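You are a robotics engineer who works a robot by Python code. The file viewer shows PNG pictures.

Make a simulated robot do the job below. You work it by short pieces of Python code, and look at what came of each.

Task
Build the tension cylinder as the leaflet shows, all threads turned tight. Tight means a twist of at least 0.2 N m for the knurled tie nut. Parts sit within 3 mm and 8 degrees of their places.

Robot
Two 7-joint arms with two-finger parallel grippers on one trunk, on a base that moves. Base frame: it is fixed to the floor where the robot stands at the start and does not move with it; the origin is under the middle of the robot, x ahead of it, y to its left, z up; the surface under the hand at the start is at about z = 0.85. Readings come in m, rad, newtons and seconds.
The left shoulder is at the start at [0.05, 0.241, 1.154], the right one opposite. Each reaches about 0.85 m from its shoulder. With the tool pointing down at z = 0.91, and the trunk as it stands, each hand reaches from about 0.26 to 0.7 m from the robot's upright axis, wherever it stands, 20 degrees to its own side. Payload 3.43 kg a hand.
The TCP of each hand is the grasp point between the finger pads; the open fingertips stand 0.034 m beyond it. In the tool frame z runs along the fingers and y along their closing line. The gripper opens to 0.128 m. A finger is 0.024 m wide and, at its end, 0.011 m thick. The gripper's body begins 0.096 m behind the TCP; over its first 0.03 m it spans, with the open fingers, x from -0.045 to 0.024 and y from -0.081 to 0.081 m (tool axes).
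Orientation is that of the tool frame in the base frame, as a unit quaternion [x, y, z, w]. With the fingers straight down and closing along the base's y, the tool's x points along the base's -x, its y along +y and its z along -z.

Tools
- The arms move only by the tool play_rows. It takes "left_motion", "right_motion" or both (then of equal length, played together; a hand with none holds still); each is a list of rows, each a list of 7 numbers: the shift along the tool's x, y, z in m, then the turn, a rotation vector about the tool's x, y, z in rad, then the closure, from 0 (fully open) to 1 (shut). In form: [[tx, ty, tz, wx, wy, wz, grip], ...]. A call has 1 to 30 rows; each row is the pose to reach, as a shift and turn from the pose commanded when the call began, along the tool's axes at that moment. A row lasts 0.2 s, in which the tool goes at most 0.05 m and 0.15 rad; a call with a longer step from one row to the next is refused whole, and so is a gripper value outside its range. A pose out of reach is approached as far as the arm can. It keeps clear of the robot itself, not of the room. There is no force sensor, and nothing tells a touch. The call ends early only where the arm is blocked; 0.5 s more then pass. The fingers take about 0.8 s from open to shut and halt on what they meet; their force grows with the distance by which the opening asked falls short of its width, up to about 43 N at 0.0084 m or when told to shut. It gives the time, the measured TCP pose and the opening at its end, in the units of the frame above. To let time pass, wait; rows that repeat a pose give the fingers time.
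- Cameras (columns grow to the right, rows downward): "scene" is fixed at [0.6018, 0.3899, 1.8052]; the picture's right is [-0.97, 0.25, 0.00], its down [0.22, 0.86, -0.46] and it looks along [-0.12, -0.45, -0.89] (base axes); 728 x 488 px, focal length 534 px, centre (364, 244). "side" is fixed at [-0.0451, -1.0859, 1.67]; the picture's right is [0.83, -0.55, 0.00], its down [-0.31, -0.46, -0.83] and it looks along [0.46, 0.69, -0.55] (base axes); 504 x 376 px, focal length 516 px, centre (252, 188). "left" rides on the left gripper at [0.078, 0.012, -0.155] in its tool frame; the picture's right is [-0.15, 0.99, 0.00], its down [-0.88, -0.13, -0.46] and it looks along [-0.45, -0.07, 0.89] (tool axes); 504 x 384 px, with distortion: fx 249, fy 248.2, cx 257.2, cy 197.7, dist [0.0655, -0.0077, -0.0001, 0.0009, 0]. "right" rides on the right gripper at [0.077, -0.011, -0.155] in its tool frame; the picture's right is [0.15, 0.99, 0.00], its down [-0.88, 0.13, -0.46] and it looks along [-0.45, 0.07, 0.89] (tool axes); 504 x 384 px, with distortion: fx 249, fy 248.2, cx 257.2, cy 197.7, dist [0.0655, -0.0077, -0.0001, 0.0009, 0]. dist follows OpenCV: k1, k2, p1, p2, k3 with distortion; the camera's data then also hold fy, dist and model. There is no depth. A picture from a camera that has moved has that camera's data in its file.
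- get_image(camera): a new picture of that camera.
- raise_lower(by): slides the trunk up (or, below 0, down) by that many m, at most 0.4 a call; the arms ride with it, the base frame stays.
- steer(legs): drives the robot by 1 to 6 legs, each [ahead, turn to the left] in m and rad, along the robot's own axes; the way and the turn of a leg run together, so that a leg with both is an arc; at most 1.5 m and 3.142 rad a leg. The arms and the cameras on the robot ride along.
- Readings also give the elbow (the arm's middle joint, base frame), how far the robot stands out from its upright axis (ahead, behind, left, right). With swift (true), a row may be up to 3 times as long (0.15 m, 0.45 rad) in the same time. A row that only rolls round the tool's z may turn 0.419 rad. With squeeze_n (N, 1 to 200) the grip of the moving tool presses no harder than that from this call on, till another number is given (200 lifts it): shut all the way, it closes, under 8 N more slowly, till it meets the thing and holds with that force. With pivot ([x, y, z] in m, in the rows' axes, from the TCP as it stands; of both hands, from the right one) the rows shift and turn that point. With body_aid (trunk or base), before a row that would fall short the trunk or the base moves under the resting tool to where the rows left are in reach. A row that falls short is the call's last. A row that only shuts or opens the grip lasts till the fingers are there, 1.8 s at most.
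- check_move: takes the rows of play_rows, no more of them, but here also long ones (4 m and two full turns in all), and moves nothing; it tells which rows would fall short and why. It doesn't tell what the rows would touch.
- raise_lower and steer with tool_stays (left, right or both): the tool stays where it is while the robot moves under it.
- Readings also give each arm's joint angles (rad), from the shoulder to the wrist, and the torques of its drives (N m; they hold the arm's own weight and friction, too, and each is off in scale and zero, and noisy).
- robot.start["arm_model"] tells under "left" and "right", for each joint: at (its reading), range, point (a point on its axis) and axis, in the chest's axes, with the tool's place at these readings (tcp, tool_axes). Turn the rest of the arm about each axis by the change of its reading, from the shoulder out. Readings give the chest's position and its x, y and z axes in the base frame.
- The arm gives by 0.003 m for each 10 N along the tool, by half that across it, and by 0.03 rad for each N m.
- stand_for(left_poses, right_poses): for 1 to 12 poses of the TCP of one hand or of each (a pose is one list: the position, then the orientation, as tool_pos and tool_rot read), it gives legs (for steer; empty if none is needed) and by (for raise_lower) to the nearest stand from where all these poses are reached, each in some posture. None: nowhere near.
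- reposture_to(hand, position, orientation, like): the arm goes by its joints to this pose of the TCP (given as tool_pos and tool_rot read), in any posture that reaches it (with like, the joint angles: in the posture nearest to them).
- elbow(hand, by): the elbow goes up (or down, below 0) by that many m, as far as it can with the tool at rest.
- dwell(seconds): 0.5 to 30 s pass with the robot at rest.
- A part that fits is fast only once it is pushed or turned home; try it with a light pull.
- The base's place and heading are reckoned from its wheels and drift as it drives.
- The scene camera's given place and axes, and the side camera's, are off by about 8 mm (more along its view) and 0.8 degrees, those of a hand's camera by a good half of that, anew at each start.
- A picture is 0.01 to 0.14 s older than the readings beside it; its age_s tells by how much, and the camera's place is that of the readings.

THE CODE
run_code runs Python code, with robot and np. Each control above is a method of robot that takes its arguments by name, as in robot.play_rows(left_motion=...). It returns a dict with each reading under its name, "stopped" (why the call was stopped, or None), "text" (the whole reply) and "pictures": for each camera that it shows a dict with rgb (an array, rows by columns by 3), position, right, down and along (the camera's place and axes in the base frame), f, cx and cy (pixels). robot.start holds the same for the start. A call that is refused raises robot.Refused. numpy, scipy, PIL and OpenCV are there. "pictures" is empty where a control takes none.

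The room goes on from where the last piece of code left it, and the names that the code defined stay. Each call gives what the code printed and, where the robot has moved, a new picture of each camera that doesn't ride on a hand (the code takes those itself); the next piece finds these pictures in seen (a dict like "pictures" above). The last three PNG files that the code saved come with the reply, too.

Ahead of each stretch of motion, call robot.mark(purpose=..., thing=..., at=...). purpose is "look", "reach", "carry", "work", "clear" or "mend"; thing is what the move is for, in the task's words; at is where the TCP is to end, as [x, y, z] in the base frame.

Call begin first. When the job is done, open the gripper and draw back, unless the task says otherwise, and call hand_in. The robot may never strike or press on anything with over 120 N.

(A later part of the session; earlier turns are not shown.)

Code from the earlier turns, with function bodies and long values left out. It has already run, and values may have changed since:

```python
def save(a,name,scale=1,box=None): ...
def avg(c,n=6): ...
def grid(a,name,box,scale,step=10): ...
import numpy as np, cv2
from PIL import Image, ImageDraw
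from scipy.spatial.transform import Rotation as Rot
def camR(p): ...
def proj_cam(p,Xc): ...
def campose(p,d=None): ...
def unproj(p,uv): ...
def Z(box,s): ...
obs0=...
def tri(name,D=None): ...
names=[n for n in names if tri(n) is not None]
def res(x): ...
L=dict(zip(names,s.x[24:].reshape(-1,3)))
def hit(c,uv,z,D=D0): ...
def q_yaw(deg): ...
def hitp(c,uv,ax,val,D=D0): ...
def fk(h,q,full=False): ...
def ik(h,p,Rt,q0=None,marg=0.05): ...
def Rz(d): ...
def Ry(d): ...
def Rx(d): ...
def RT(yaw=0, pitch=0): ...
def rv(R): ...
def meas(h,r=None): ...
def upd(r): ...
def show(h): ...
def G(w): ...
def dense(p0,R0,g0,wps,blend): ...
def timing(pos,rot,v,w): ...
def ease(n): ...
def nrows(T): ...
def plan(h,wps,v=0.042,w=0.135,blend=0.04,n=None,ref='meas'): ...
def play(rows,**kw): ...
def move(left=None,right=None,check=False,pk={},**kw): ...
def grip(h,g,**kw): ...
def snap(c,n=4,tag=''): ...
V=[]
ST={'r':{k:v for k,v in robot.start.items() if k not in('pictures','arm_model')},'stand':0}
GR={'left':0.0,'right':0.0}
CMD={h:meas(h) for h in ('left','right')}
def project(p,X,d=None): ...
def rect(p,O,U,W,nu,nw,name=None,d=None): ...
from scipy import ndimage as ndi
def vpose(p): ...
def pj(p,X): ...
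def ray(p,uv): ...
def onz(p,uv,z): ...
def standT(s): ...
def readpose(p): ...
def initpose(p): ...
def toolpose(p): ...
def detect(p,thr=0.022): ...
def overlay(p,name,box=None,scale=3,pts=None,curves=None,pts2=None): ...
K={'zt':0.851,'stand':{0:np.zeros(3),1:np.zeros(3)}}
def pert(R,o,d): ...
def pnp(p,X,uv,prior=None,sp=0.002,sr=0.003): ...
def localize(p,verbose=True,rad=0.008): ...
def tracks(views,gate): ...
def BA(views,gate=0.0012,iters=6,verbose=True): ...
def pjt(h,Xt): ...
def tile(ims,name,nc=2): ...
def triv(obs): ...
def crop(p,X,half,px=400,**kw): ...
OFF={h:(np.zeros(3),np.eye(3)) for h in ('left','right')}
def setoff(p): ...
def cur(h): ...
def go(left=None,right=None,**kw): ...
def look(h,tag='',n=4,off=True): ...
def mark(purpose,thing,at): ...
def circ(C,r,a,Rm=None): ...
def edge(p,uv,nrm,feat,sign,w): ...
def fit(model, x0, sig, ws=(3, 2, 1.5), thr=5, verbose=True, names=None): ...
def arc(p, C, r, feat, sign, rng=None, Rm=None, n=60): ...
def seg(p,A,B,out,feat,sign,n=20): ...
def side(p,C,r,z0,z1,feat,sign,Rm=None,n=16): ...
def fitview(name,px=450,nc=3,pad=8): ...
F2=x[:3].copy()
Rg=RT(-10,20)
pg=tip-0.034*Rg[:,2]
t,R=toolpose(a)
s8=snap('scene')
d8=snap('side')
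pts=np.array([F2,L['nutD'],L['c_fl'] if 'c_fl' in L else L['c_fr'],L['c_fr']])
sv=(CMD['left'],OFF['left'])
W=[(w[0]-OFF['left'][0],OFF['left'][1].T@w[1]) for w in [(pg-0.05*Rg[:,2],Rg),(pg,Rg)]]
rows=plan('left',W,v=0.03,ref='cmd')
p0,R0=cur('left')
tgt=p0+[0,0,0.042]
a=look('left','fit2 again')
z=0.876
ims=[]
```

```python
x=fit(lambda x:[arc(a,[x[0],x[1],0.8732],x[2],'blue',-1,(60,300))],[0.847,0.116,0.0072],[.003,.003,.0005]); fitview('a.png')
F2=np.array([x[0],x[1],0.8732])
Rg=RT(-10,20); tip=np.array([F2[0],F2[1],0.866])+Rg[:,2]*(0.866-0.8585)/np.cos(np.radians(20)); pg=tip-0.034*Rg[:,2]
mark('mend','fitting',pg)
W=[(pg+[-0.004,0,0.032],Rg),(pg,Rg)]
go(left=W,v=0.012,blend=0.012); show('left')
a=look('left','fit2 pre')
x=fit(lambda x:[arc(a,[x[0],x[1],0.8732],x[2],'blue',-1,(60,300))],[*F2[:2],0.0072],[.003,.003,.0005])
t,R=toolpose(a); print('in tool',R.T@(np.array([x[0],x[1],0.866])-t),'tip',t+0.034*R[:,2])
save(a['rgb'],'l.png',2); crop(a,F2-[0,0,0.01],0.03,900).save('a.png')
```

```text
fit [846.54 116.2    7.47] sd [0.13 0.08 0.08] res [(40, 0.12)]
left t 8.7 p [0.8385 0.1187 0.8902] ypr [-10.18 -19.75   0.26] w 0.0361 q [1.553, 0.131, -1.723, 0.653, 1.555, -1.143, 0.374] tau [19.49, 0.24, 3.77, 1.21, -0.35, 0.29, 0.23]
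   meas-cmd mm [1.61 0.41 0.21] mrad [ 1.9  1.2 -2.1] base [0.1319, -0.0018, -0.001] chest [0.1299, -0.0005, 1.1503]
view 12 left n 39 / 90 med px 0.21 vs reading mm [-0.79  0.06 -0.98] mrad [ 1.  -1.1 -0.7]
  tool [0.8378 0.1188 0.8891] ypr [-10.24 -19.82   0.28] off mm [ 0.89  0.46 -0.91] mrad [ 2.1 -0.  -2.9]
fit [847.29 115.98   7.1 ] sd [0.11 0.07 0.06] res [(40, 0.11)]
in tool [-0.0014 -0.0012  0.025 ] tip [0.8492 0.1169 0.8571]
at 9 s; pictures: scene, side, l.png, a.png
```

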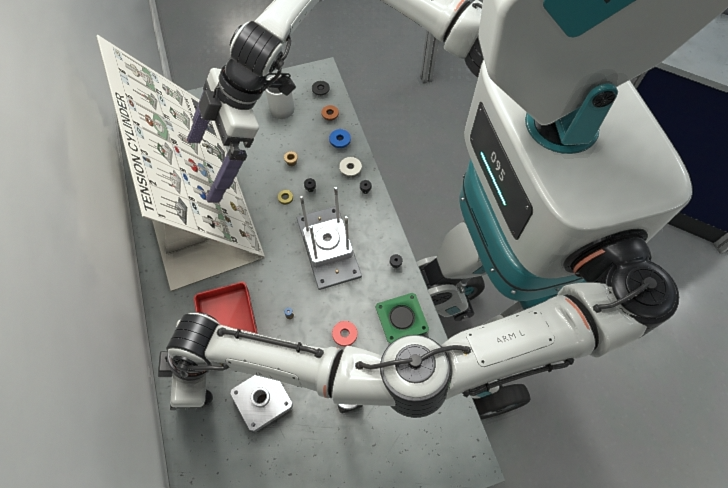

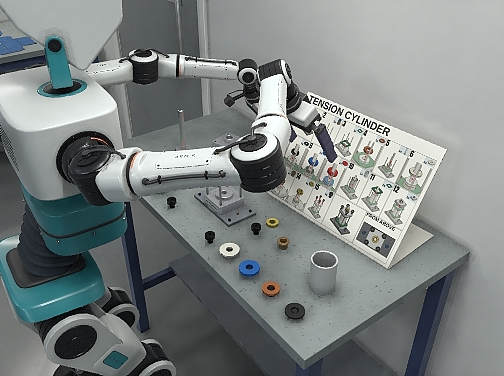

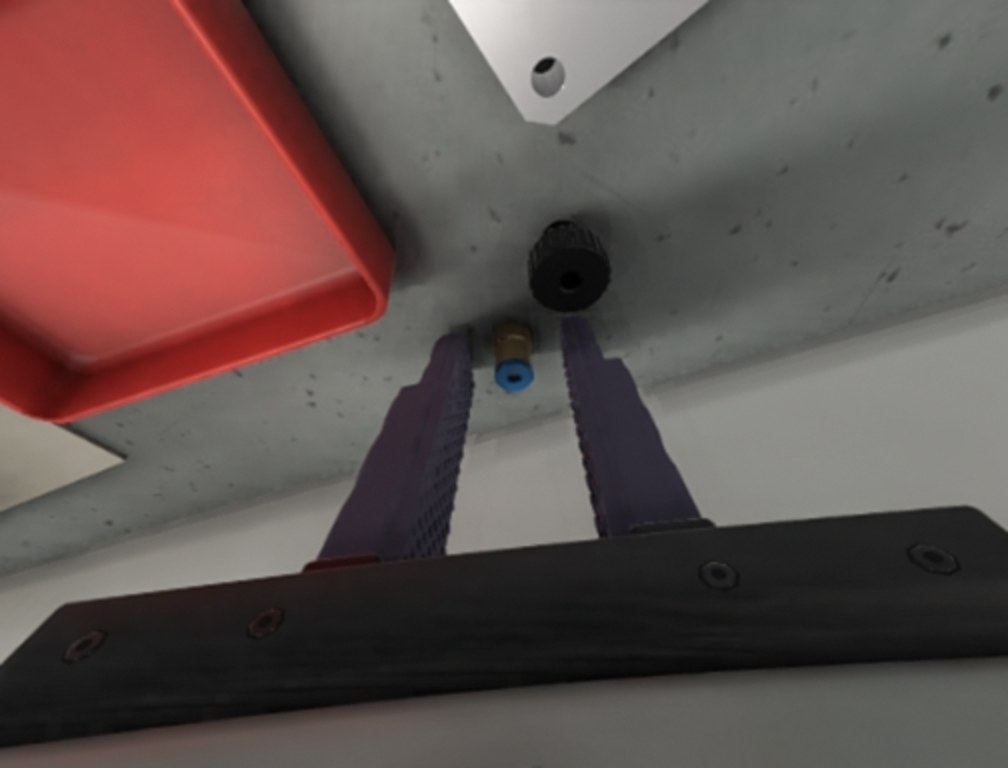

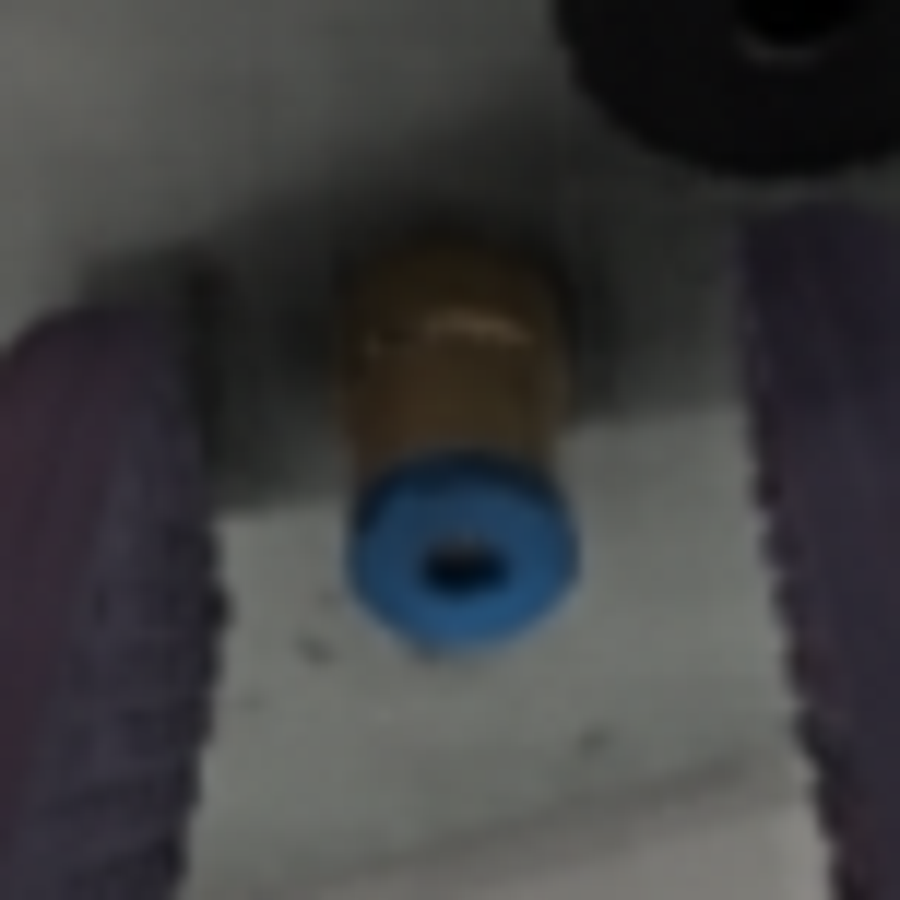

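```python
mark('reach','fitting',pg)
play({'left':[[0,-0.0011,0,0,0,0,0.8],[0,-0.0011,0,0,0,0,1.0]]}); show('left')
if ST['r']['left_gripper_width']>0.017: upd(robot.dwell(seconds=0.5)); show('left')
g2=look('left','fit2 grip')
save(g2['rgb'],'l.png',2); crop(g2,F2-[0,0,0.01],0.02,900).save('a.png')
```

```text
left t 9.6 p [0.8385 0.1177 0.8901] ypr [-10.18 -19.75   0.26] w 0.0149 q [1.555, 0.131, -1.723, 0.654, 1.553, -1.143, 0.377] tau [19.33, 0.21, 3.7, 1.08, -0.28, 0.22, 0.21]
   meas-cmd mm [1.8  0.5  0.12] mrad [ 1.9  1.2 -2.1] base [0.1319, -0.0018, -0.001] chest [0.1299, -0.0004, 1.1503]
view 13 left n 41 / 93 med px 0.20 vs reading mm [-1.05 -0.43 -1.42] mrad [-0.6 -1.5 -1. ]
  tool [0.8374 0.1176 0.8891] ypr [-10.23 -19.85   0.28] off mm [ 0.75  0.4  -0.85] mrad [ 1.9 -0.6 -2.8]
at 10 s; pictures: scene, side, l.png, a.png
```

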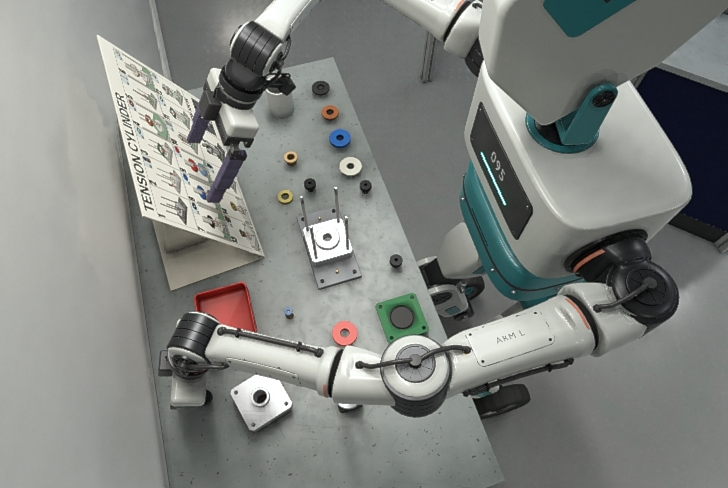

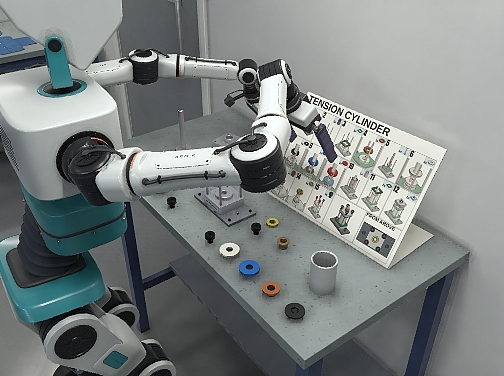

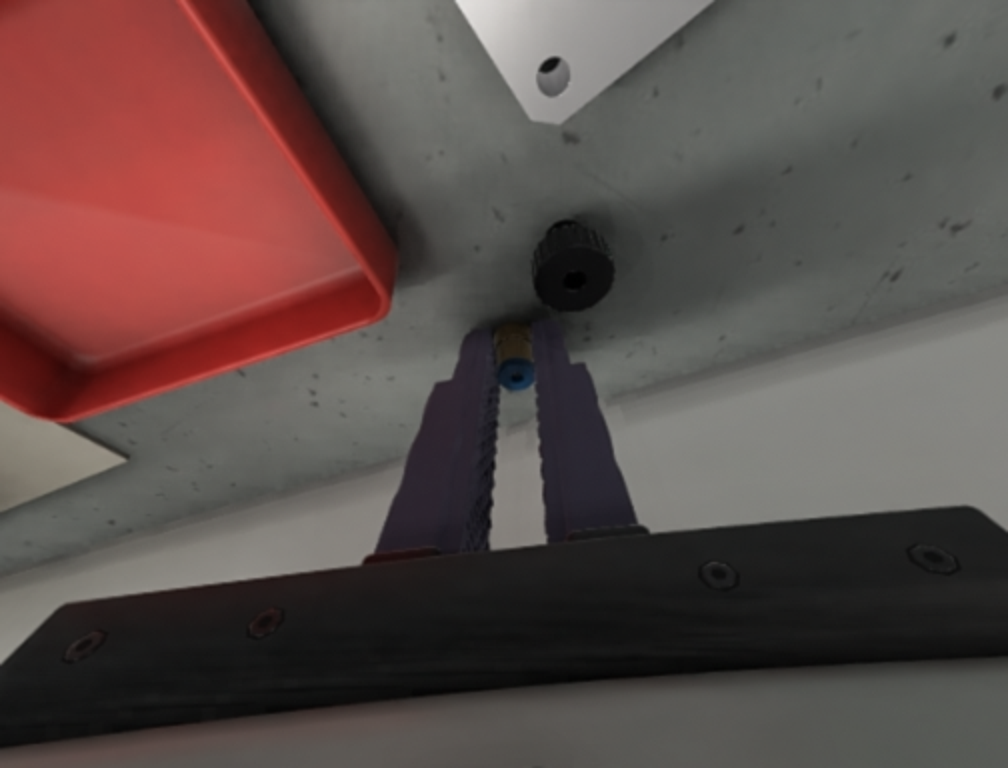

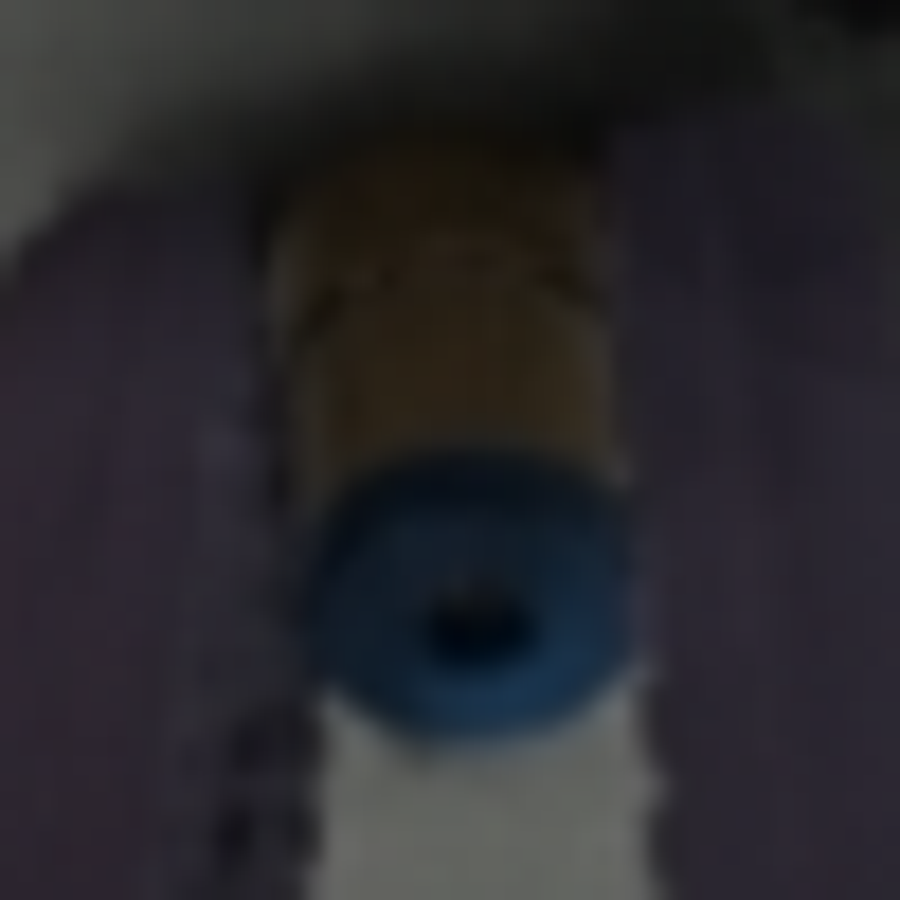

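```python
def hv(): return [V[0],V[1]]+[p for p in V if p['cam'] in('left','right') and p.get('n',0)>=8 and not p.get('skip')]
BA(hv())
for p in (V[11],V[12],V[13]):
    for f,sg in (('R',1),('blue',-1)):
        x=fit(lambda x:[arc(p,[x[0],x[1],0.8732],x[2],f,sg,(80,280) if p['id']<13 else (125,235))],[*F2[:2],0.007],[.003,.003,.0005 if p['id']<13 else 0.00005])
x=fit(lambda x:[arc(g2,[x[0],x[1],0.8732],0.007,'R',1,(125,235))],F2[:2],[.003,.003])
setoff(g2); t,R=toolpose(g2)
HOLD={}
def sethold(p,X,Rp=np.eye(3)):
    t,R=toolpose(p); HOLD[p['cam']]=(R.T@(np.array(X)-t),R.T@Rp); print('hold',HOLD[p['cam']][0])
def tcp_for(h,X,R): return np.array(X)-R@HOLD[h][0]
sethold(g2,[x[0],x[1],K['zt']])
Rs=Rz(-77)@R; hov=tcp_for('left',L['s_l']+[0,0.004,0.022],Rs)
W=[(t+[-0.008,0,0.07],R),([0.66,0.04,0.98],Rz(-45)@R),(hov+[0,0.012,0.03],Rs),(hov,Rs)]
_=go(left=W,check=True); print(hov)
```

```text
pts 420 med err [0.13 0.2  0.11 0.11 0.1  0.09 0.09 0.09 0.07 0.09 0.09 0.09] zt 0.8505 +-0.87 {0: array([ 0.0008, -0.0006,  0.0017]), 1: array([0., 0., 0.])} fg [0.0116 0.065  0.0332]
left [ 0.0747  0.0114 -0.1523] sd [0.56 0.23 0.87 0.75 0.8  0.81] rot [ 3.5 -1.4  0.9]
right [ 0.0783 -0.0079 -0.1579] sd [0.61 0.26 0.88 0.97 0.84 0.98] rot [3.4 2.5 0.3]
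fit [847.74 116.13   7.35] sd [0.15 0.07 0.09] res [(33, 0.04)]
fit [847.47 116.19   7.36] sd [0.17 0.08 0.1 ] res [(33, 0.1)]
fit [847.9  115.96   7.48] sd [0.15 0.08 0.08] res [(32, 0.1)]
fit [848.41 115.79   7.  ] sd [0.15 0.08 0.09] res [(33, 0.08)]
fit [848.35 115.54   7.  ] sd [0.11 0.14 0.05] res [(18, 0.07)]
fit [848.26 115.64   7.  ] sd [0.12 0.16 0.05] res [(18, 0.1)]
fit [848.35 115.54] sd [0.1  0.14] res [(18, 0.07)]
  tool [0.8377 0.1178 0.8899] ypr [-10.19 -19.76   0.26] off mm [ 1.02  0.55 -0.12] mrad [ 1.8  1.1 -2.3]
hold [ 0.0031 -0.0005  0.0407]
15 rows every row is in reach
[ 0.5305 -0.0163  0.9263]
at 10 s; pictures: scene, side
```

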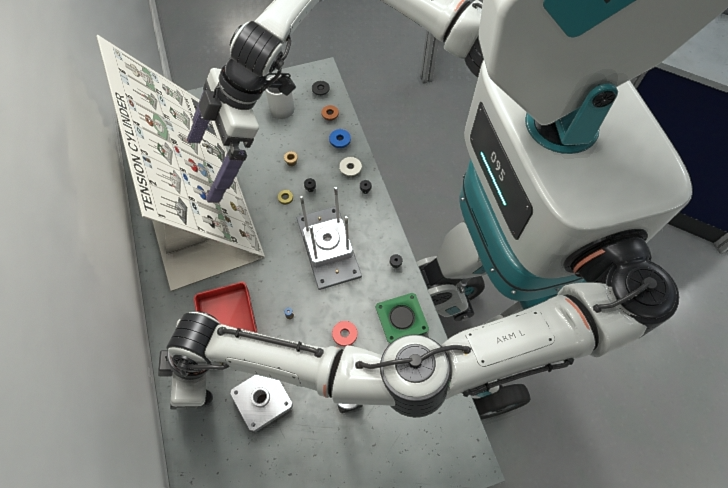

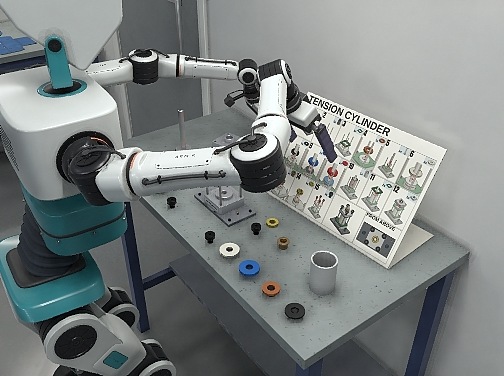

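```python
lib6=r'''
def plan(h,wps,v=0.042,w=0.135,blend=0.04,n=None,ref='cmd',v0=None,v1=None,acc=0.012):
    p0,R0=CMD[h]
    pos,rot,g=dense(p0,R0,GR[h],wps,blend)
    dp=np.linalg.norm(np.diff(pos,axis=0),axis=1); dr=(rot[:-1].inv()*rot[1:]).magnitude()
    vs=np.repeat([x[3] if len(x)>3 and x[3] else v for x in wps],200).astype(float)
    ds=np.maximum(np.maximum(dp,dr*v/w),1e-8)
    vs[0]=min(vs[0],v0 or 0.008); vs[-1]=min(vs[-1],v1 or 0.004)
    for i in range(1,len(vs)): vs[i]=min(vs[i],np.sqrt(vs[i-1]**2+2*acc*1.5*ds[i]))
    for i in range(len(vs)-2,-1,-1): vs[i]=min(vs[i],np.sqrt(vs[i+1]**2+2*acc*ds[i]))
    T=np.r_[0,np.cumsum(ds/vs)]
    n=max(n or 1,int(np.ceil(T[-1]-1e-6))); ts=np.arange(1,n+1)/n*T[-1]
    k=np.interp(ts,T,np.arange(len(T))); rows=[]
    for kk in k:
        i=min(int(kk),len(T)-2); f=kk-i; p=pos[i]*(1-f)+pos[i+1]*f
        R=(rot[i]*Rot.from_rotvec((rot[i].inv()*rot[i+1]).as_rotvec()*f)).as_matrix()
        rows.append([*(R0.T@(p-p0)),*rv(R0.T@R),float(np.clip(g[i]*(1-f)+g[i+1]*f,0,1))])
    return [[float(x) for x in r] for r in rows]
def go(left=None,right=None,**kw):
    W={}
    for h,x in (('left',left),('right',right)):
        if x is not None:
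            x=[tuple(w)+(None,)*(4-len(w)) for w in x]
            W[h]=[(np.array(w[0])-OFF[h][0],None if w[1] is None else OFF[h][1].T@w[1],w[2],w[3]) for w in x]
    return move(**W,**kw)
'''
open('lib6.py','w').write(lib6); exec(lib6)
hov=tcp_for('left',L['s_l']+[0,0.008,0.022],Rs)
W=[(t+[-0.008,0,0.07],R),([0.66,0.05,0.98],Rz(-45)@R),(hov+[0.005,0.022,0.025],Rs),(hov,Rs,None,0.015)]
mark('carry','fitting',hov)
go(left=W); show('left')
a=look('left','fit2 hover')
save(a['rgb'],'l.png',2); crop(a,L['s_l']+[0,0,0.015],0.035,1000).save('a.png')
```

```text
left t 13.2 p [ 0.5318 -0.0129  0.9268] ypr [-86.89 -19.89   0.11] w 0.0149 q [1.602, 0.461, -1.639, 1.901, 1.606, -1.166, -0.084] tau [13.57, 0.89, 6.61, 1.86, -0.16, 0.35, 0.18]
   meas-cmd mm [ 2.28 -0.04  0.4 ] mrad [-0.5  3.3  2.1] base [0.1319, -0.0017, -0.001] chest [0.1301, -0.0008, 1.1583]
view 14 left n 51 / 99 med px 0.24 vs reading mm [-1.76 -0.06 -0.93] mrad [-0.5 -0.2  0.4]
  tool [ 0.5311 -0.0135  0.9259] ypr [-86.88 -19.88   0.21] off mm [ 1.59 -0.68 -0.47] mrad [-0.2  1.8  2.9]
at 13 s; pictures: scene, side, l.png, a.png
```

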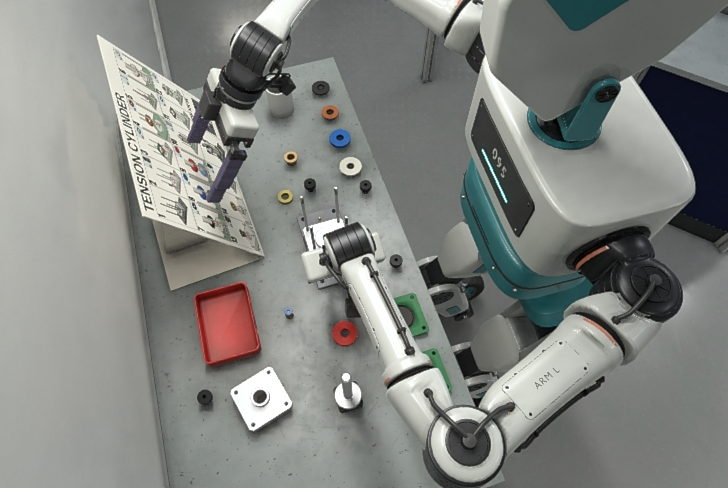

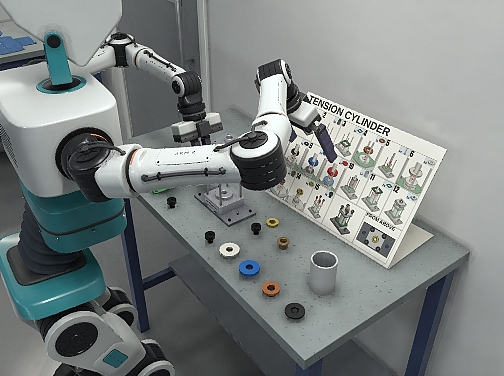

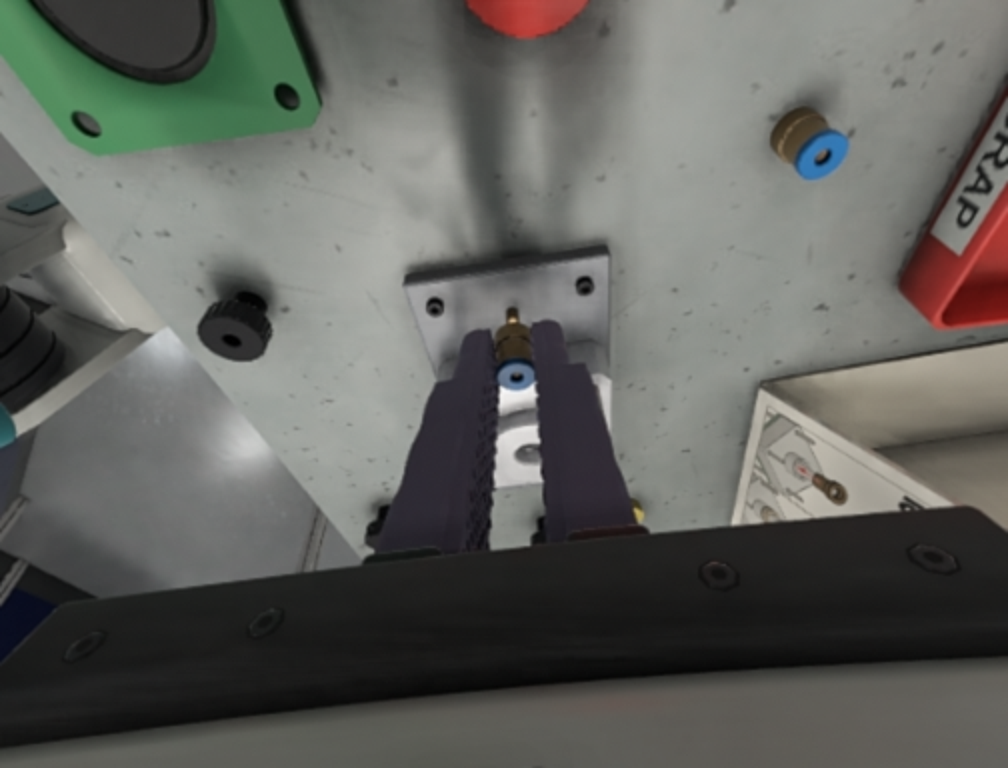

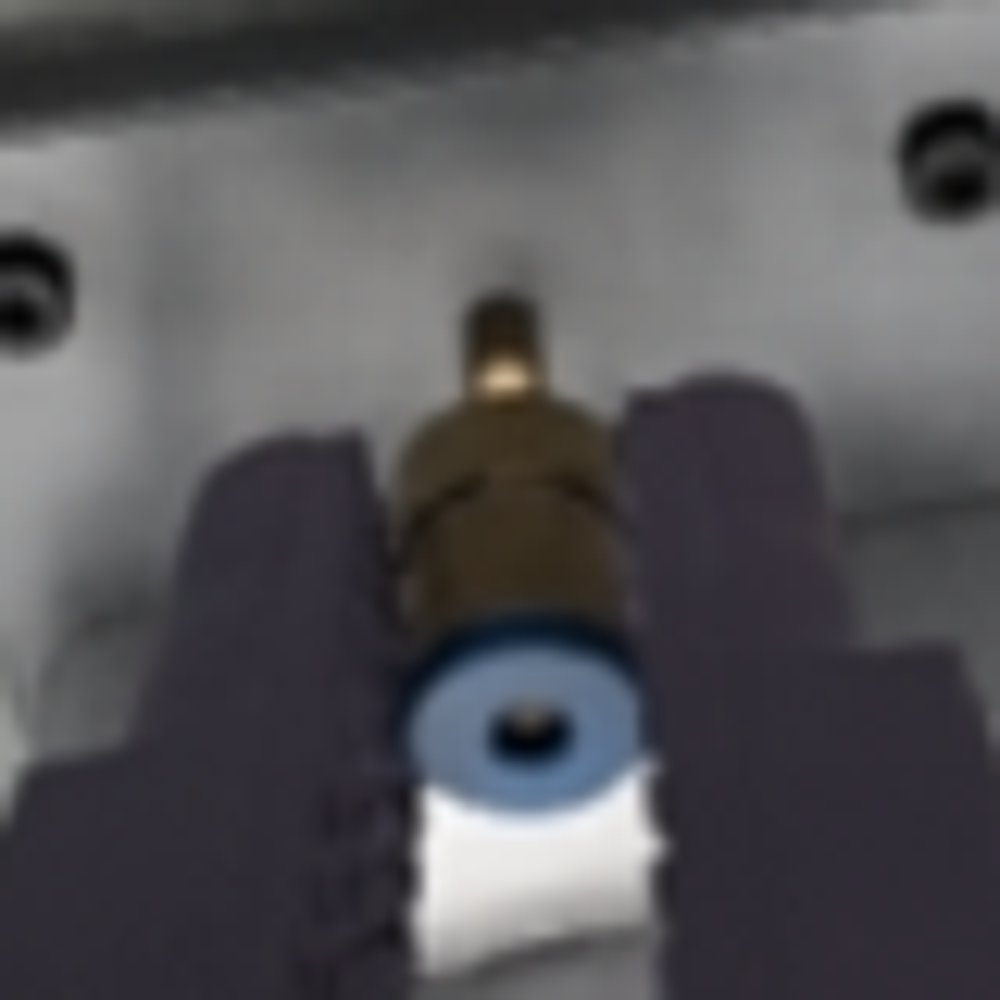

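```python
BA(hv()); BA(hv()); setoff(a); h14=a
for n in names:
    L[n]=triv([(V[i],np.array(obs0[c][n])) for i,c in enumerate(['scene','side','left','right']) if n in obs0[c]])
print({n:L[n] for n in ('s_l','s_r','ctr','h_nl','h_fl','fit1','fit2')})
# fitting 1 (on the table) for the fitting's dimensions
def mfit(p,C,rc,rb,hc,lat=True):
    return [arc(p,C+[0,0,hc],rc,'R',1,(95,265)),arc(p,C+[0,0,hc],rc,'B',-1,(-50,50)),arc(p,C,rb,'B',1,(-80,80))]
x=fit(lambda x:sum([mfit(V[i],np.array([x[0],x[1],K['zt']]),x[2],x[3],x[4])[::(1 if i==14 else 2)] for i in (14,4,2,0)],[]),[*L['fit1'][:2],0.0073,0.0078,0.0235],[.002,.002,.001,.001,.002]); ims=fitview(None)
F1=np.array([x[0],x[1],K['zt']]); FD=x[2:]
tile(ims[:3]+[crop(V[i],L['s_l'],0.012,450,pts=pj(V[i],L['s_l'])) for i in (0,3,4,5,14)]+[crop(V[1],L['s_r'],0.012,450,pts=pj(V[1],L['s_r']))],'a.png',3)
```

```text
pts 443 med err [0.13 0.2  0.11 0.1  0.1  0.1  0.09 0.08 0.07 0.08 0.09 0.09 0.09] zt 0.8506 +-0.82 {0: array([ 0.0013, -0.0008,  0.0017]), 1: array([0., 0., 0.])} fg [0.0115 0.0645 0.0322]
left [ 0.0741  0.0112 -0.1519] sd [0.35 0.2  0.73 0.64 0.74 0.73] rot [ 3.2 -1.4  0.5]
right [ 0.0777 -0.0079 -0.1573] sd [0.43 0.24 0.75 0.94 0.82 0.93] rot [ 3.4  2.1 -0.1]
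pts 443 med err [0.13 0.2  0.11 0.1  0.1  0.1  0.09 0.08 0.07 0.08 0.09 0.09 0.09] zt 0.8506 +-0.82 {0: array([ 0.0013, -0.0008,  0.0017]), 1: array([0., 0., 0.])} fg [0.0115 0.0645 0.0322]
left [ 0.0741  0.0112 -0.1518] sd [0.35 0.2  0.73 0.63 0.74 0.73] rot [ 3.2 -1.5  0.5]
right [ 0.0777 -0.0079 -0.1573] sd [0.43 0.24 0.75 0.94 0.82 0.93] rot [ 3.4  2.1 -0.1]
  tool [ 0.5322 -0.0132  0.9261] ypr [-86.88 -19.86   0.18] off mm [ 2.67 -0.34 -0.27] mrad [0.1 2.2 2.7]
{'s_l': array([ 0.5321, -0.0313,  0.8657]), 's_r': array([ 0.5382, -0.1562,  0.8666]), 'ctr': array([ 0.5351, -0.0938,  0.8959]), 'h_nl': array([ 0.4989, -0.0226,  0.8625]), 'h_fl': array([ 0.5649, -0.0193,  0.8628]), 'fit1': array([0.6404, 0.0289, 0.874 ]), 'fit2': array([0.8406, 0.0908, 0.8735])}
fit [640.89  28.95   7.35   7.92  22.9 ] sd [0.1  0.08 0.03 0.09 0.17] res [(28, 0.11), (16, 0.19), (26, 0.09), (28, 0.24), (26, 0.11), (28, 0.34), (26, 0.14), (18, 0.24), (26, 0.16)]
at 13 s; pictures: a.png
```

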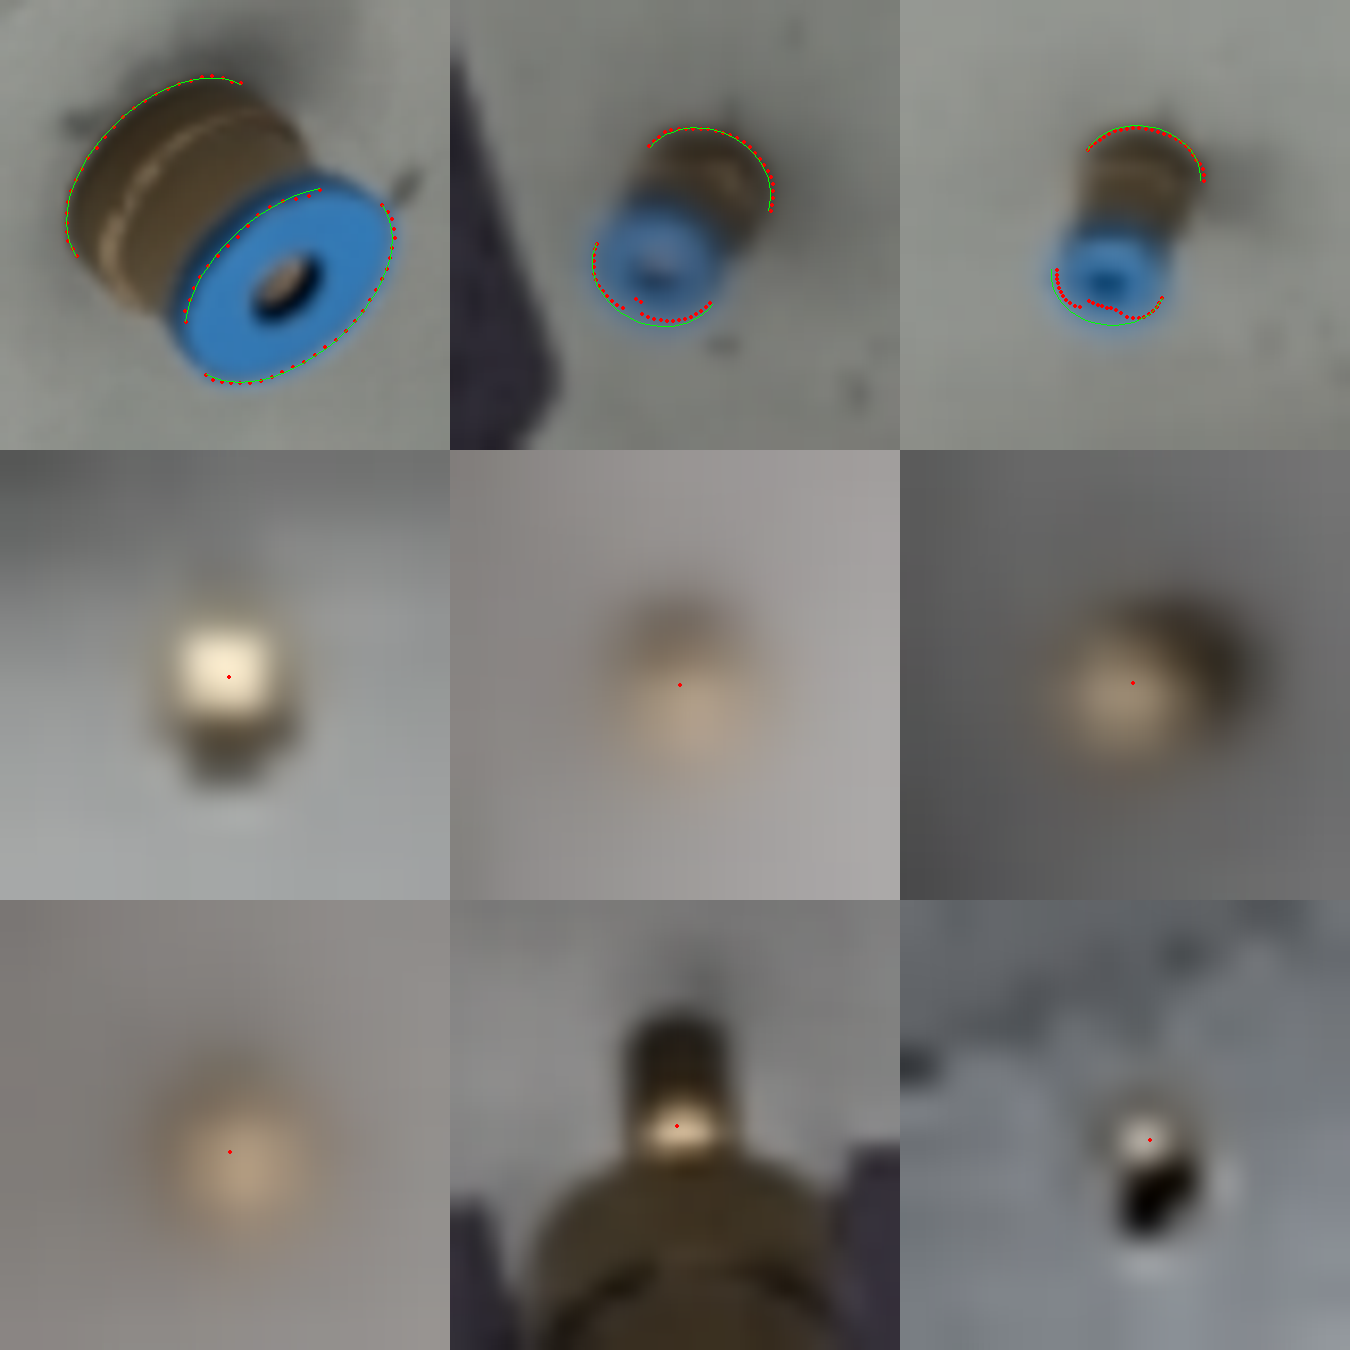

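```python
def BP(x,u,v,z): return np.array([x[0]+np.cos(x[2])*u-np.sin(x[2])*v,x[1]+np.sin(x[2])*u+np.cos(x[2])*v,z])
def mplate(x):
    a_,b_,zp=x[3:6]; M=[]; ex=BP(x,1,0,0)-BP(x,0,0,0); ey=BP(x,0,1,0)-BP(x,0,0,0)
    p=V[14]
    M+=[seg(p,BP(x,-a_+.004,b_,zp),BP(x,a_-.004,b_,zp),ey,'lum',-1), seg(p,BP(x,-a_+.004,b_,K['zt']),BP(x,a_-.004,b_,K['zt']),ey,'lum',1),
        seg(p,BP(x,-a_,b_-.004,zp),BP(x,-a_,b_-.03,zp),-ex,'any',0),seg(p,BP(x,a_,b_-.004,zp),BP(x,a_,b_-.03,zp),ex,'any',0)]
    p=V[4]
    M+=[seg(p,BP(x,-a_+.004,b_,zp),BP(x,a_-.004,b_,zp),ey,'lum',-1),seg(p,BP(x,a_,b_-.004,zp),BP(x,a_,b_-.03,zp),ex,'any',0)]
    for p in (V[3],V[5]):
        M+=[seg(p,BP(x,-a_+.004,-b_,zp),BP(x,a_-.004,-b_,zp),-ey,'any',0),seg(p,BP(x,-a_+.004,b_,zp),BP(x,a_-.004,b_,zp),ey,'any',0)]
    C=BP(x,0,x[6],zp)
    M+=[arc(V[14],C,x[7],'lum',1,(-80,80))]+side(V[14],C,x[7],0.001,0.005,'lum',1,n=6)
    return M
xb=fit(mplate,[0.5351,-0.0938,0.05,0.04,0.08,0.859,0.0625,0.003],[.002,.002,.01,.003,.003,.003,.002,.001],ws=(3,2,1.2)); ims=fitview(None,650); tile(ims,'a.png',2)
def blob(p,X,r,f):
    u=pj(p,X)[0]; im=f(p['rgb'].astype(float))
    for it in range(5):
        yy,xx=np.mgrid[int(u[1])-8:int(u[1])+9,int(u[0])-8:int(u[0])+9]; d=np.hypot(xx-u[0],yy-u[1]); v=im[yy,xx]
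        w=np.clip(v-np.median(v[(d>r)&(d<r+2)]),0,None)*np.clip(r+0.5-d,0,1); w=np.clip(w-0.2*w.max(),0,None); u=np.array([(w*xx).sum(),(w*yy).sum()])/w.sum()
    return u
for n,ids in (('s_l',(0,3,4,5)),('s_r',(0,1,3,4,5))):
    ob=[(V[i],blob(V[i],L[n]+[0,0,0.001],2.5,lambda im:im[...,0])) for i in ids]; X=triv(ob); print(n,X,[np.round(pj(p,X)[0]-u,2) for p,u in ob])
print(BP(xb,0,xb[6],0),BP(xb,0,-xb[6],0))
```

```text
fit [535.24 -93.29  49.4   37.35  83.44 858.27  60.65   2.9 ] sd [0.14 0.05 1.91 0.11 0.05 0.13 0.24 0.11] res [(15, 0.37), (12, 0.21), (6, 0.59), (7, 0.54), (20, 0.03), (9, 0.26), (18, 0.24), (20, 0.06), (20, 0.16), (20, 0.14), (26, 0.05), (6, 0.09)]
s_l [ 0.5323 -0.0299  0.8701] [array([ 0.03, -0.15]), array([-0.58, -0.33]), array([0.1 , 0.19]), array([0.57, 0.11])]
s_r [ 0.5389 -0.1573  0.8671] [array([-0.18,  0.08]), array([ 0.18, -0.37]), array([ 0.01, -0.37]), array([ 0.05, -0.04]), array([-0.09, -0.04])]
[ 0.5322 -0.0327  0.    ] [ 0.5382 -0.1539  0.    ]
at 13 s; pictures: a.png
```

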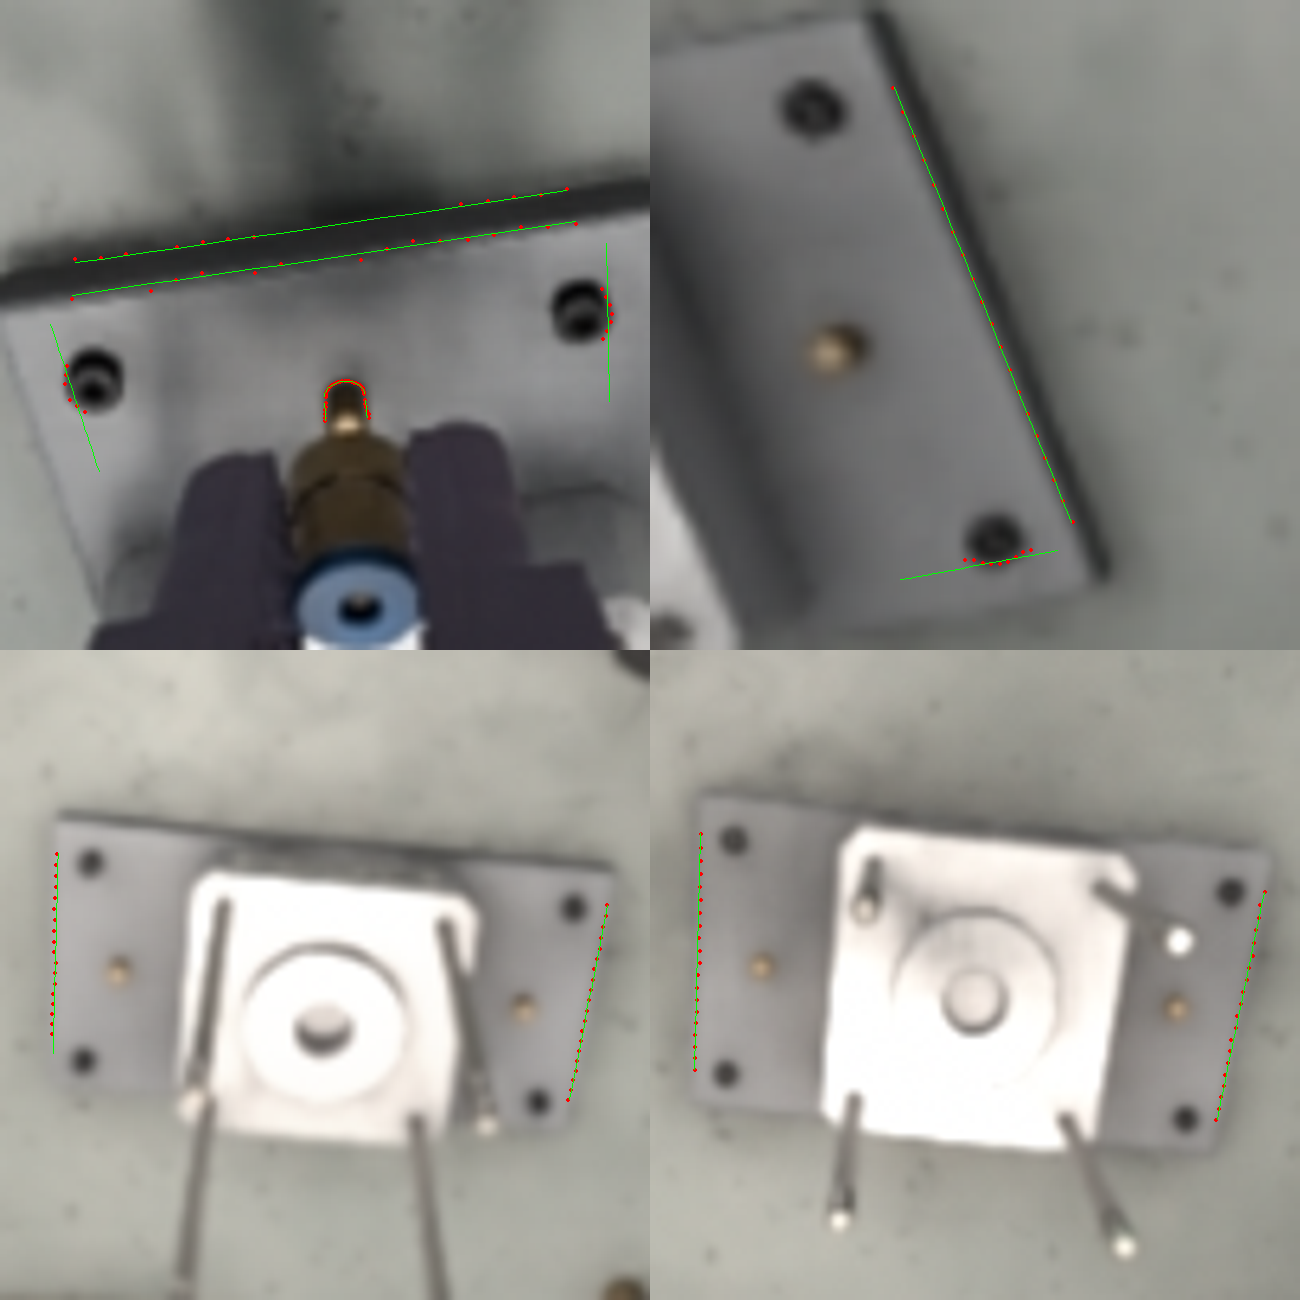

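```python
xb=fit(mplate,[0.5352,-0.0936,0.05,0.043,0.0835,0.8606,0.0632,0.003],[.002,.002,.01,.003,.003,.003,.002,.001],ws=(4,2,1.2)); ims=fitview(None,650); tile(ims,'a.png',2)
print(BP(xb,0,xb[6],0),BP(xb,0,-xb[6],0))
```

```text
fit [535.53 -93.27  50.96  43.71  83.45 858.4   60.81   2.88] sd [0.11 0.06 1.52 0.05 0.05 0.12 0.24 0.12] res [(15, 0.24), (13, 0.19), (20, 0.1), (20, 0.01), (20, 0.05), (20, 0.11), (17, 0.23), (20, 0.08), (20, 0.16), (20, 0.12), (26, 0.04), (6, 0.18)]
[ 0.5324 -0.0325  0.    ] [ 0.5386 -0.154   0.    ]
at 13 s; pictures: a.png
```

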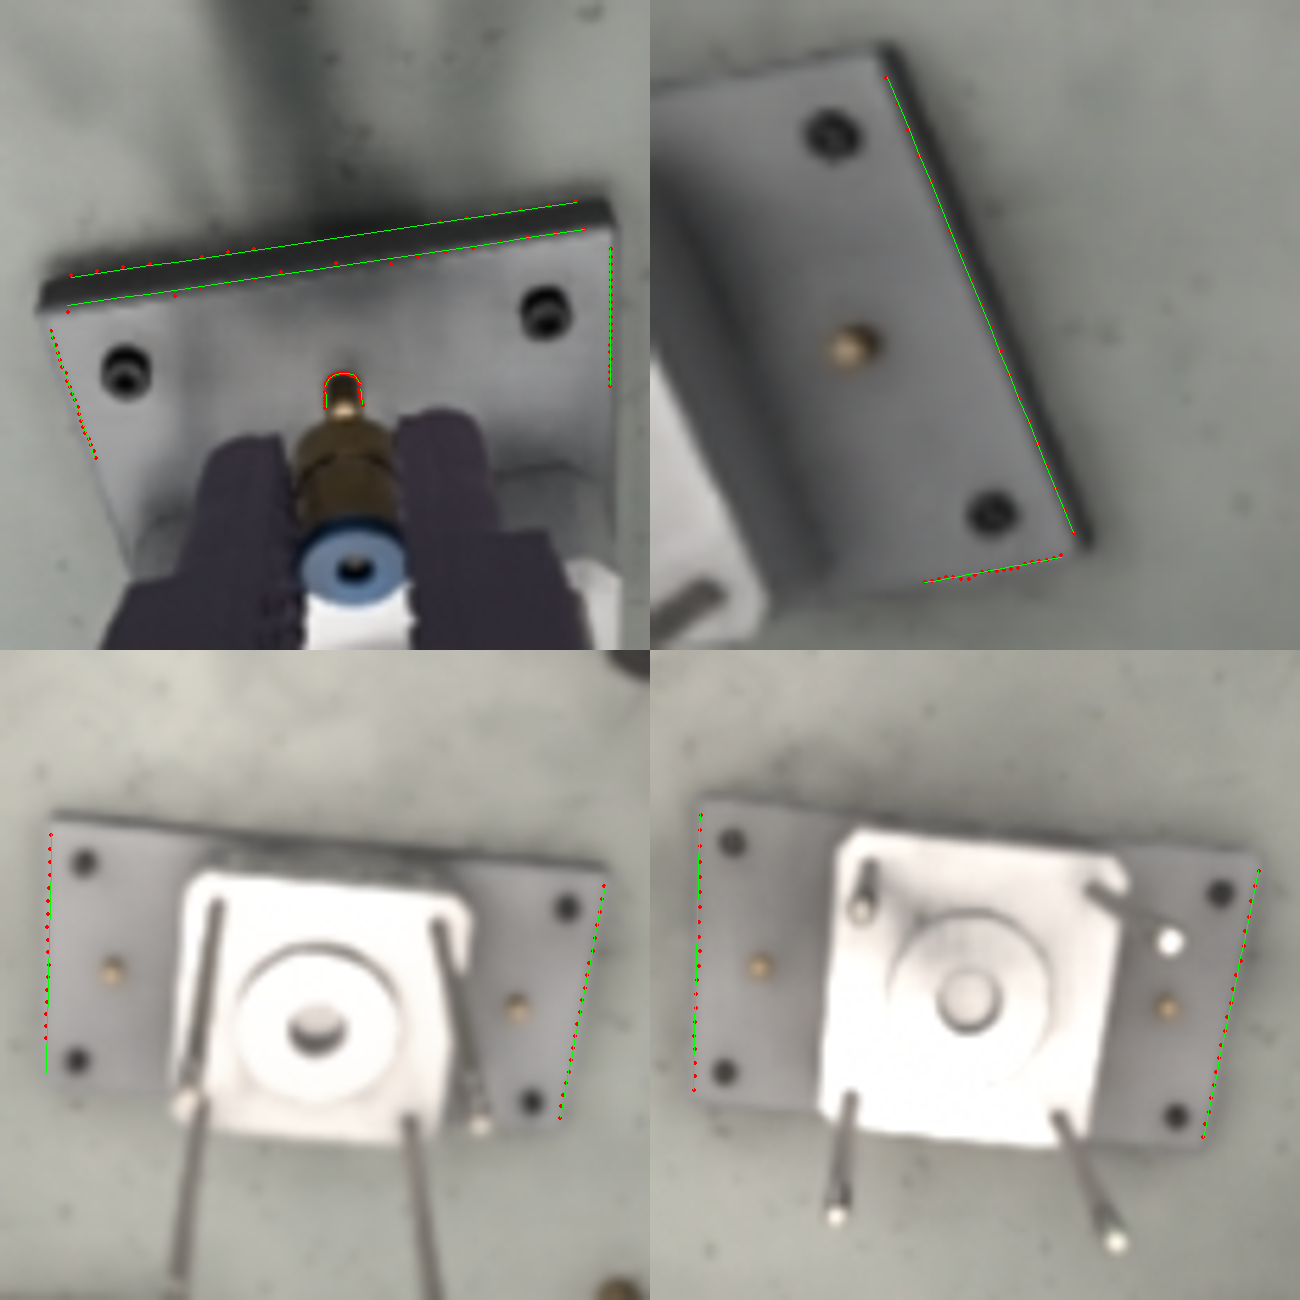

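```python
def prof(p,Xs):
    uv=pj(p,Xs); return np.stack([ndi.map_coordinates(p['rgb'][...,k].astype(float),[uv[:,1],uv[:,0]],order=3) for k in range(3)],-1)
zs=np.arange(0.846,0.866,0.0005)
for i in (14,4,0):
    print(i,np.round(np.mean([prof(V[i],np.array([BP(xb,u,xb[4],z) for z in zs])).mean(1) for u in np.linspace(-0.038,0.038,30)],0)).astype(int))
print(np.round(zs*1000,1))
def dark(im): return -im.mean(2)
Hs={}
for n,ids in (('h_nl',(0,1,3,4,5,14)),('h_fl',(0,3,4,5,14)),('h_nr',(0,1,3,5)),('h_fr',(0,1,3,5))):
    ob=[(V[i],blob(V[i],L[n],6 if i==14 else 3.2,dark)) for i in ids]; X=triv(ob); Hs[n]=X; print(n,X,[np.round(pj(p,X)[0]-u,2) for p,u in ob])
print(np.mean(list(Hs.values()),0))
ob=[(V[i],blob(V[i],L['s_l']+[0,0,0.001],2.5,lambda im:im[...,0]-im[...,2])) for i in (0,3,4,5)]; X=triv(ob); print(X,[np.round(pj(p,X)[0]-u,2) for p,u in ob])
for zp in (0.8584,0.8596,0.8606):
    fit(lambda x:[arc(V[14],[x[0],x[1],zp],x[2],'lum',1,(-80,80))]+side(V[14],np.array([x[0],x[1],zp]),x[2],0.001,0.005,'lum',1,n=6),[0.5324,-0.0315,0.003],[.002,.002,.001])
```

```text
14 [ 65  62  60  58  56  55  53  51  48  45  42  40  39  39  39  40  40  41  41  42  44  48  53  60  67  75  83  91  99 107 114 119 122 123 124 123 123 123 122
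 122 122]
4 [ 89  87  85  82  80  76  73  69  65  61  57  54  51  49  47  47  47  48  51  54  58  62  68  73  79  85  90  96 101 106 111 115 118 120 123 124 125 126 126
 126 126]
0 [115 112 109 104  99  94  88  82  76  70  64  60  56  53  51  50  51  53  56  61  66  73  80  88  97 105 114 122 130 138 144 150 156 160 163 166 168 169 169
 169 169]
[846.  846.5 847.  847.5 848.  848.5 849.  849.5 850.  850.5 851.  851.5 852.  852.5 853.  853.5 854.  854.5 855.  855.5 856.  856.5 857.  857.5 858.  858.5
 859.  859.5 860.  860.5 861.  861.5 862.  862.5 863.  863.5 864.  864.5 865.  865.5 866. ]
h_nl [ 0.499  -0.0223  0.8623] [array([0.01, 0.01]), array([-0.02,  0.06]), array([ 0.05, -0.02]), array([0.02, 0.03]), array([ 0.02, -0.04]), array([0.04, 0.03])]
h_fl [ 0.5648 -0.0192  0.8624] [array([0.04, 0.08]), array([-0.04, -0.08]), array([0.03, 0.04]), array([ 0.03, -0.03]), array([0.03, 0.05])]
h_nr [ 0.506  -0.1678  0.8626] [array([-0.17,  0.02]), array([ 0.04, -0.06]), array([-0.02, -0.07]), array([ 0.06, -0.1 ])]
h_fr [ 0.5716 -0.1647  0.8629] [array([-0.24,  0.13]), array([-0.22, -0.1 ]), array([-0.03, -0.03]), array([-0.12, -0.11])]
[ 0.5354 -0.0935  0.8625]
[ 0.5323 -0.0309  0.8667] [array([-0.07, -0.1 ]), array([ 0.09, -0.04]), array([0.06, 0.01]), array([-0.04, -0.03])]
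fit [532.3 -32.6   2.9] sd [0.1  0.22 0.11] res [(26, 0.05), (6, 0.06), (6, 0.15)]
fit [532.33 -31.7    2.89] sd [0.1  0.21 0.11] res [(26, 0.05), (6, 0.06), (6, 0.16)]
fit [532.35 -30.96   2.88] sd [0.09 0.21 0.11] res [(26, 0.04), (6, 0.07), (6, 0.17)]
at 13 s; pictures: none, as the robot has not moved
```

```python
rc,rb,hc=0.00735,0.0079,0.0229
def mf(p,C,Rm=np.eye(3),grip=True,f='R',sg=1):
    T=C+Rm[:,2]*hc
    return [arc(p,T,rc,f,sg,(130,230) if grip else (90,270),Rm),arc(p,T,rc,'B',-1,(-50,50),Rm),arc(p,C,rb,'lum',1,(-50,50),Rm)]
for i in (11,12,13):
    x=fit(lambda x:mf(V[i],np.array([x[0],x[1],K['zt']]),grip=(i==13))[:2],[0.848,0.116],[.002,.002],thr=2)
    x=fit(lambda x:[arc(V[i],[x[0],x[1],K['zt']+hc],x[2],'B',1)],[*x,0.0022],[.001,.001,.001],ws=(1.5,1),thr=2)
x=fit(lambda x:mf(V[13],np.array([x[0],x[1],K['zt']]))[:2],[0.848,0.116],[.002,.002],thr=2); ims=fitview(None,600)
sethold(V[13],[x[0],x[1],K['zt']])
t,R=toolpose(h14); C0=t+R@HOLD['left'][0]; Rm0=R@HOLD['left'][1]; print(C0,rv(Rm0))
rd=(C0-h14['oc'])/np.linalg.norm(C0-h14['oc']); e1=np.cross(rd,[0,0,1]); e1/=np.linalg.norm(e1); e2=np.cross(rd,e1)
def mh(x):
    C=C0+x[0]*e1+x[1]*e2+x[2]*rd; Rm=Rot.from_rotvec(e1*x[3]).as_matrix()@Rm0
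    return mf(h14,C,Rm)+[arc(h14,C+Rm[:,2]*hc,x[4],'B',1,None,Rm)]
x=fit(mh,[0,0,0,0,0.0024],[.001,.001,.0002,.03,.001]); tile(ims+fitview(None,600),'a.png'); print(e1,e2,C0+x[0]*e1+x[1]*e2+x[2]*rd)
```

```text
fit [848.05 115.82] sd [0.07 0.08] res [(30, 0.05), (16, 0.22)]
fit [848.22 115.74   2.35] sd [0.12 0.11 0.08] res [(60, 0.08)]
fit [848.52 115.51] sd [0.08 0.08] res [(30, 0.21), (16, 0.3)]
fit [848.77 115.54   2.44] sd [0.13 0.1  0.08] res [(60, 0.17)]
fit [848.78 115.68] sd [0.1  0.15] res [(16, 0.48), (16, 0.49)]
fit [848.87 115.47   2.31] sd [0.11 0.1  0.07] res [(60, 0.08)]
fit [848.78 115.68] sd [0.1  0.15] res [(16, 0.48), (16, 0.49)]
hold [ 0.0027 -0.0002  0.0409]
[ 0.5328 -0.0246  0.8867] [-0.0021 -0.0004 -1.3388]
fit [  0.39   0.54   0.04 -23.64   2.48] sd [0.06 0.08 0.19 5.24 0.07] res [(16, 0.07), (16, 0.06), (16, 0.06), (54, 0.04)]
[-0.9997  0.026   0.    ] [ 0.0198  0.7626 -0.6466] [ 0.5324 -0.0242  0.8863]
at 13 s; pictures: a.png
```

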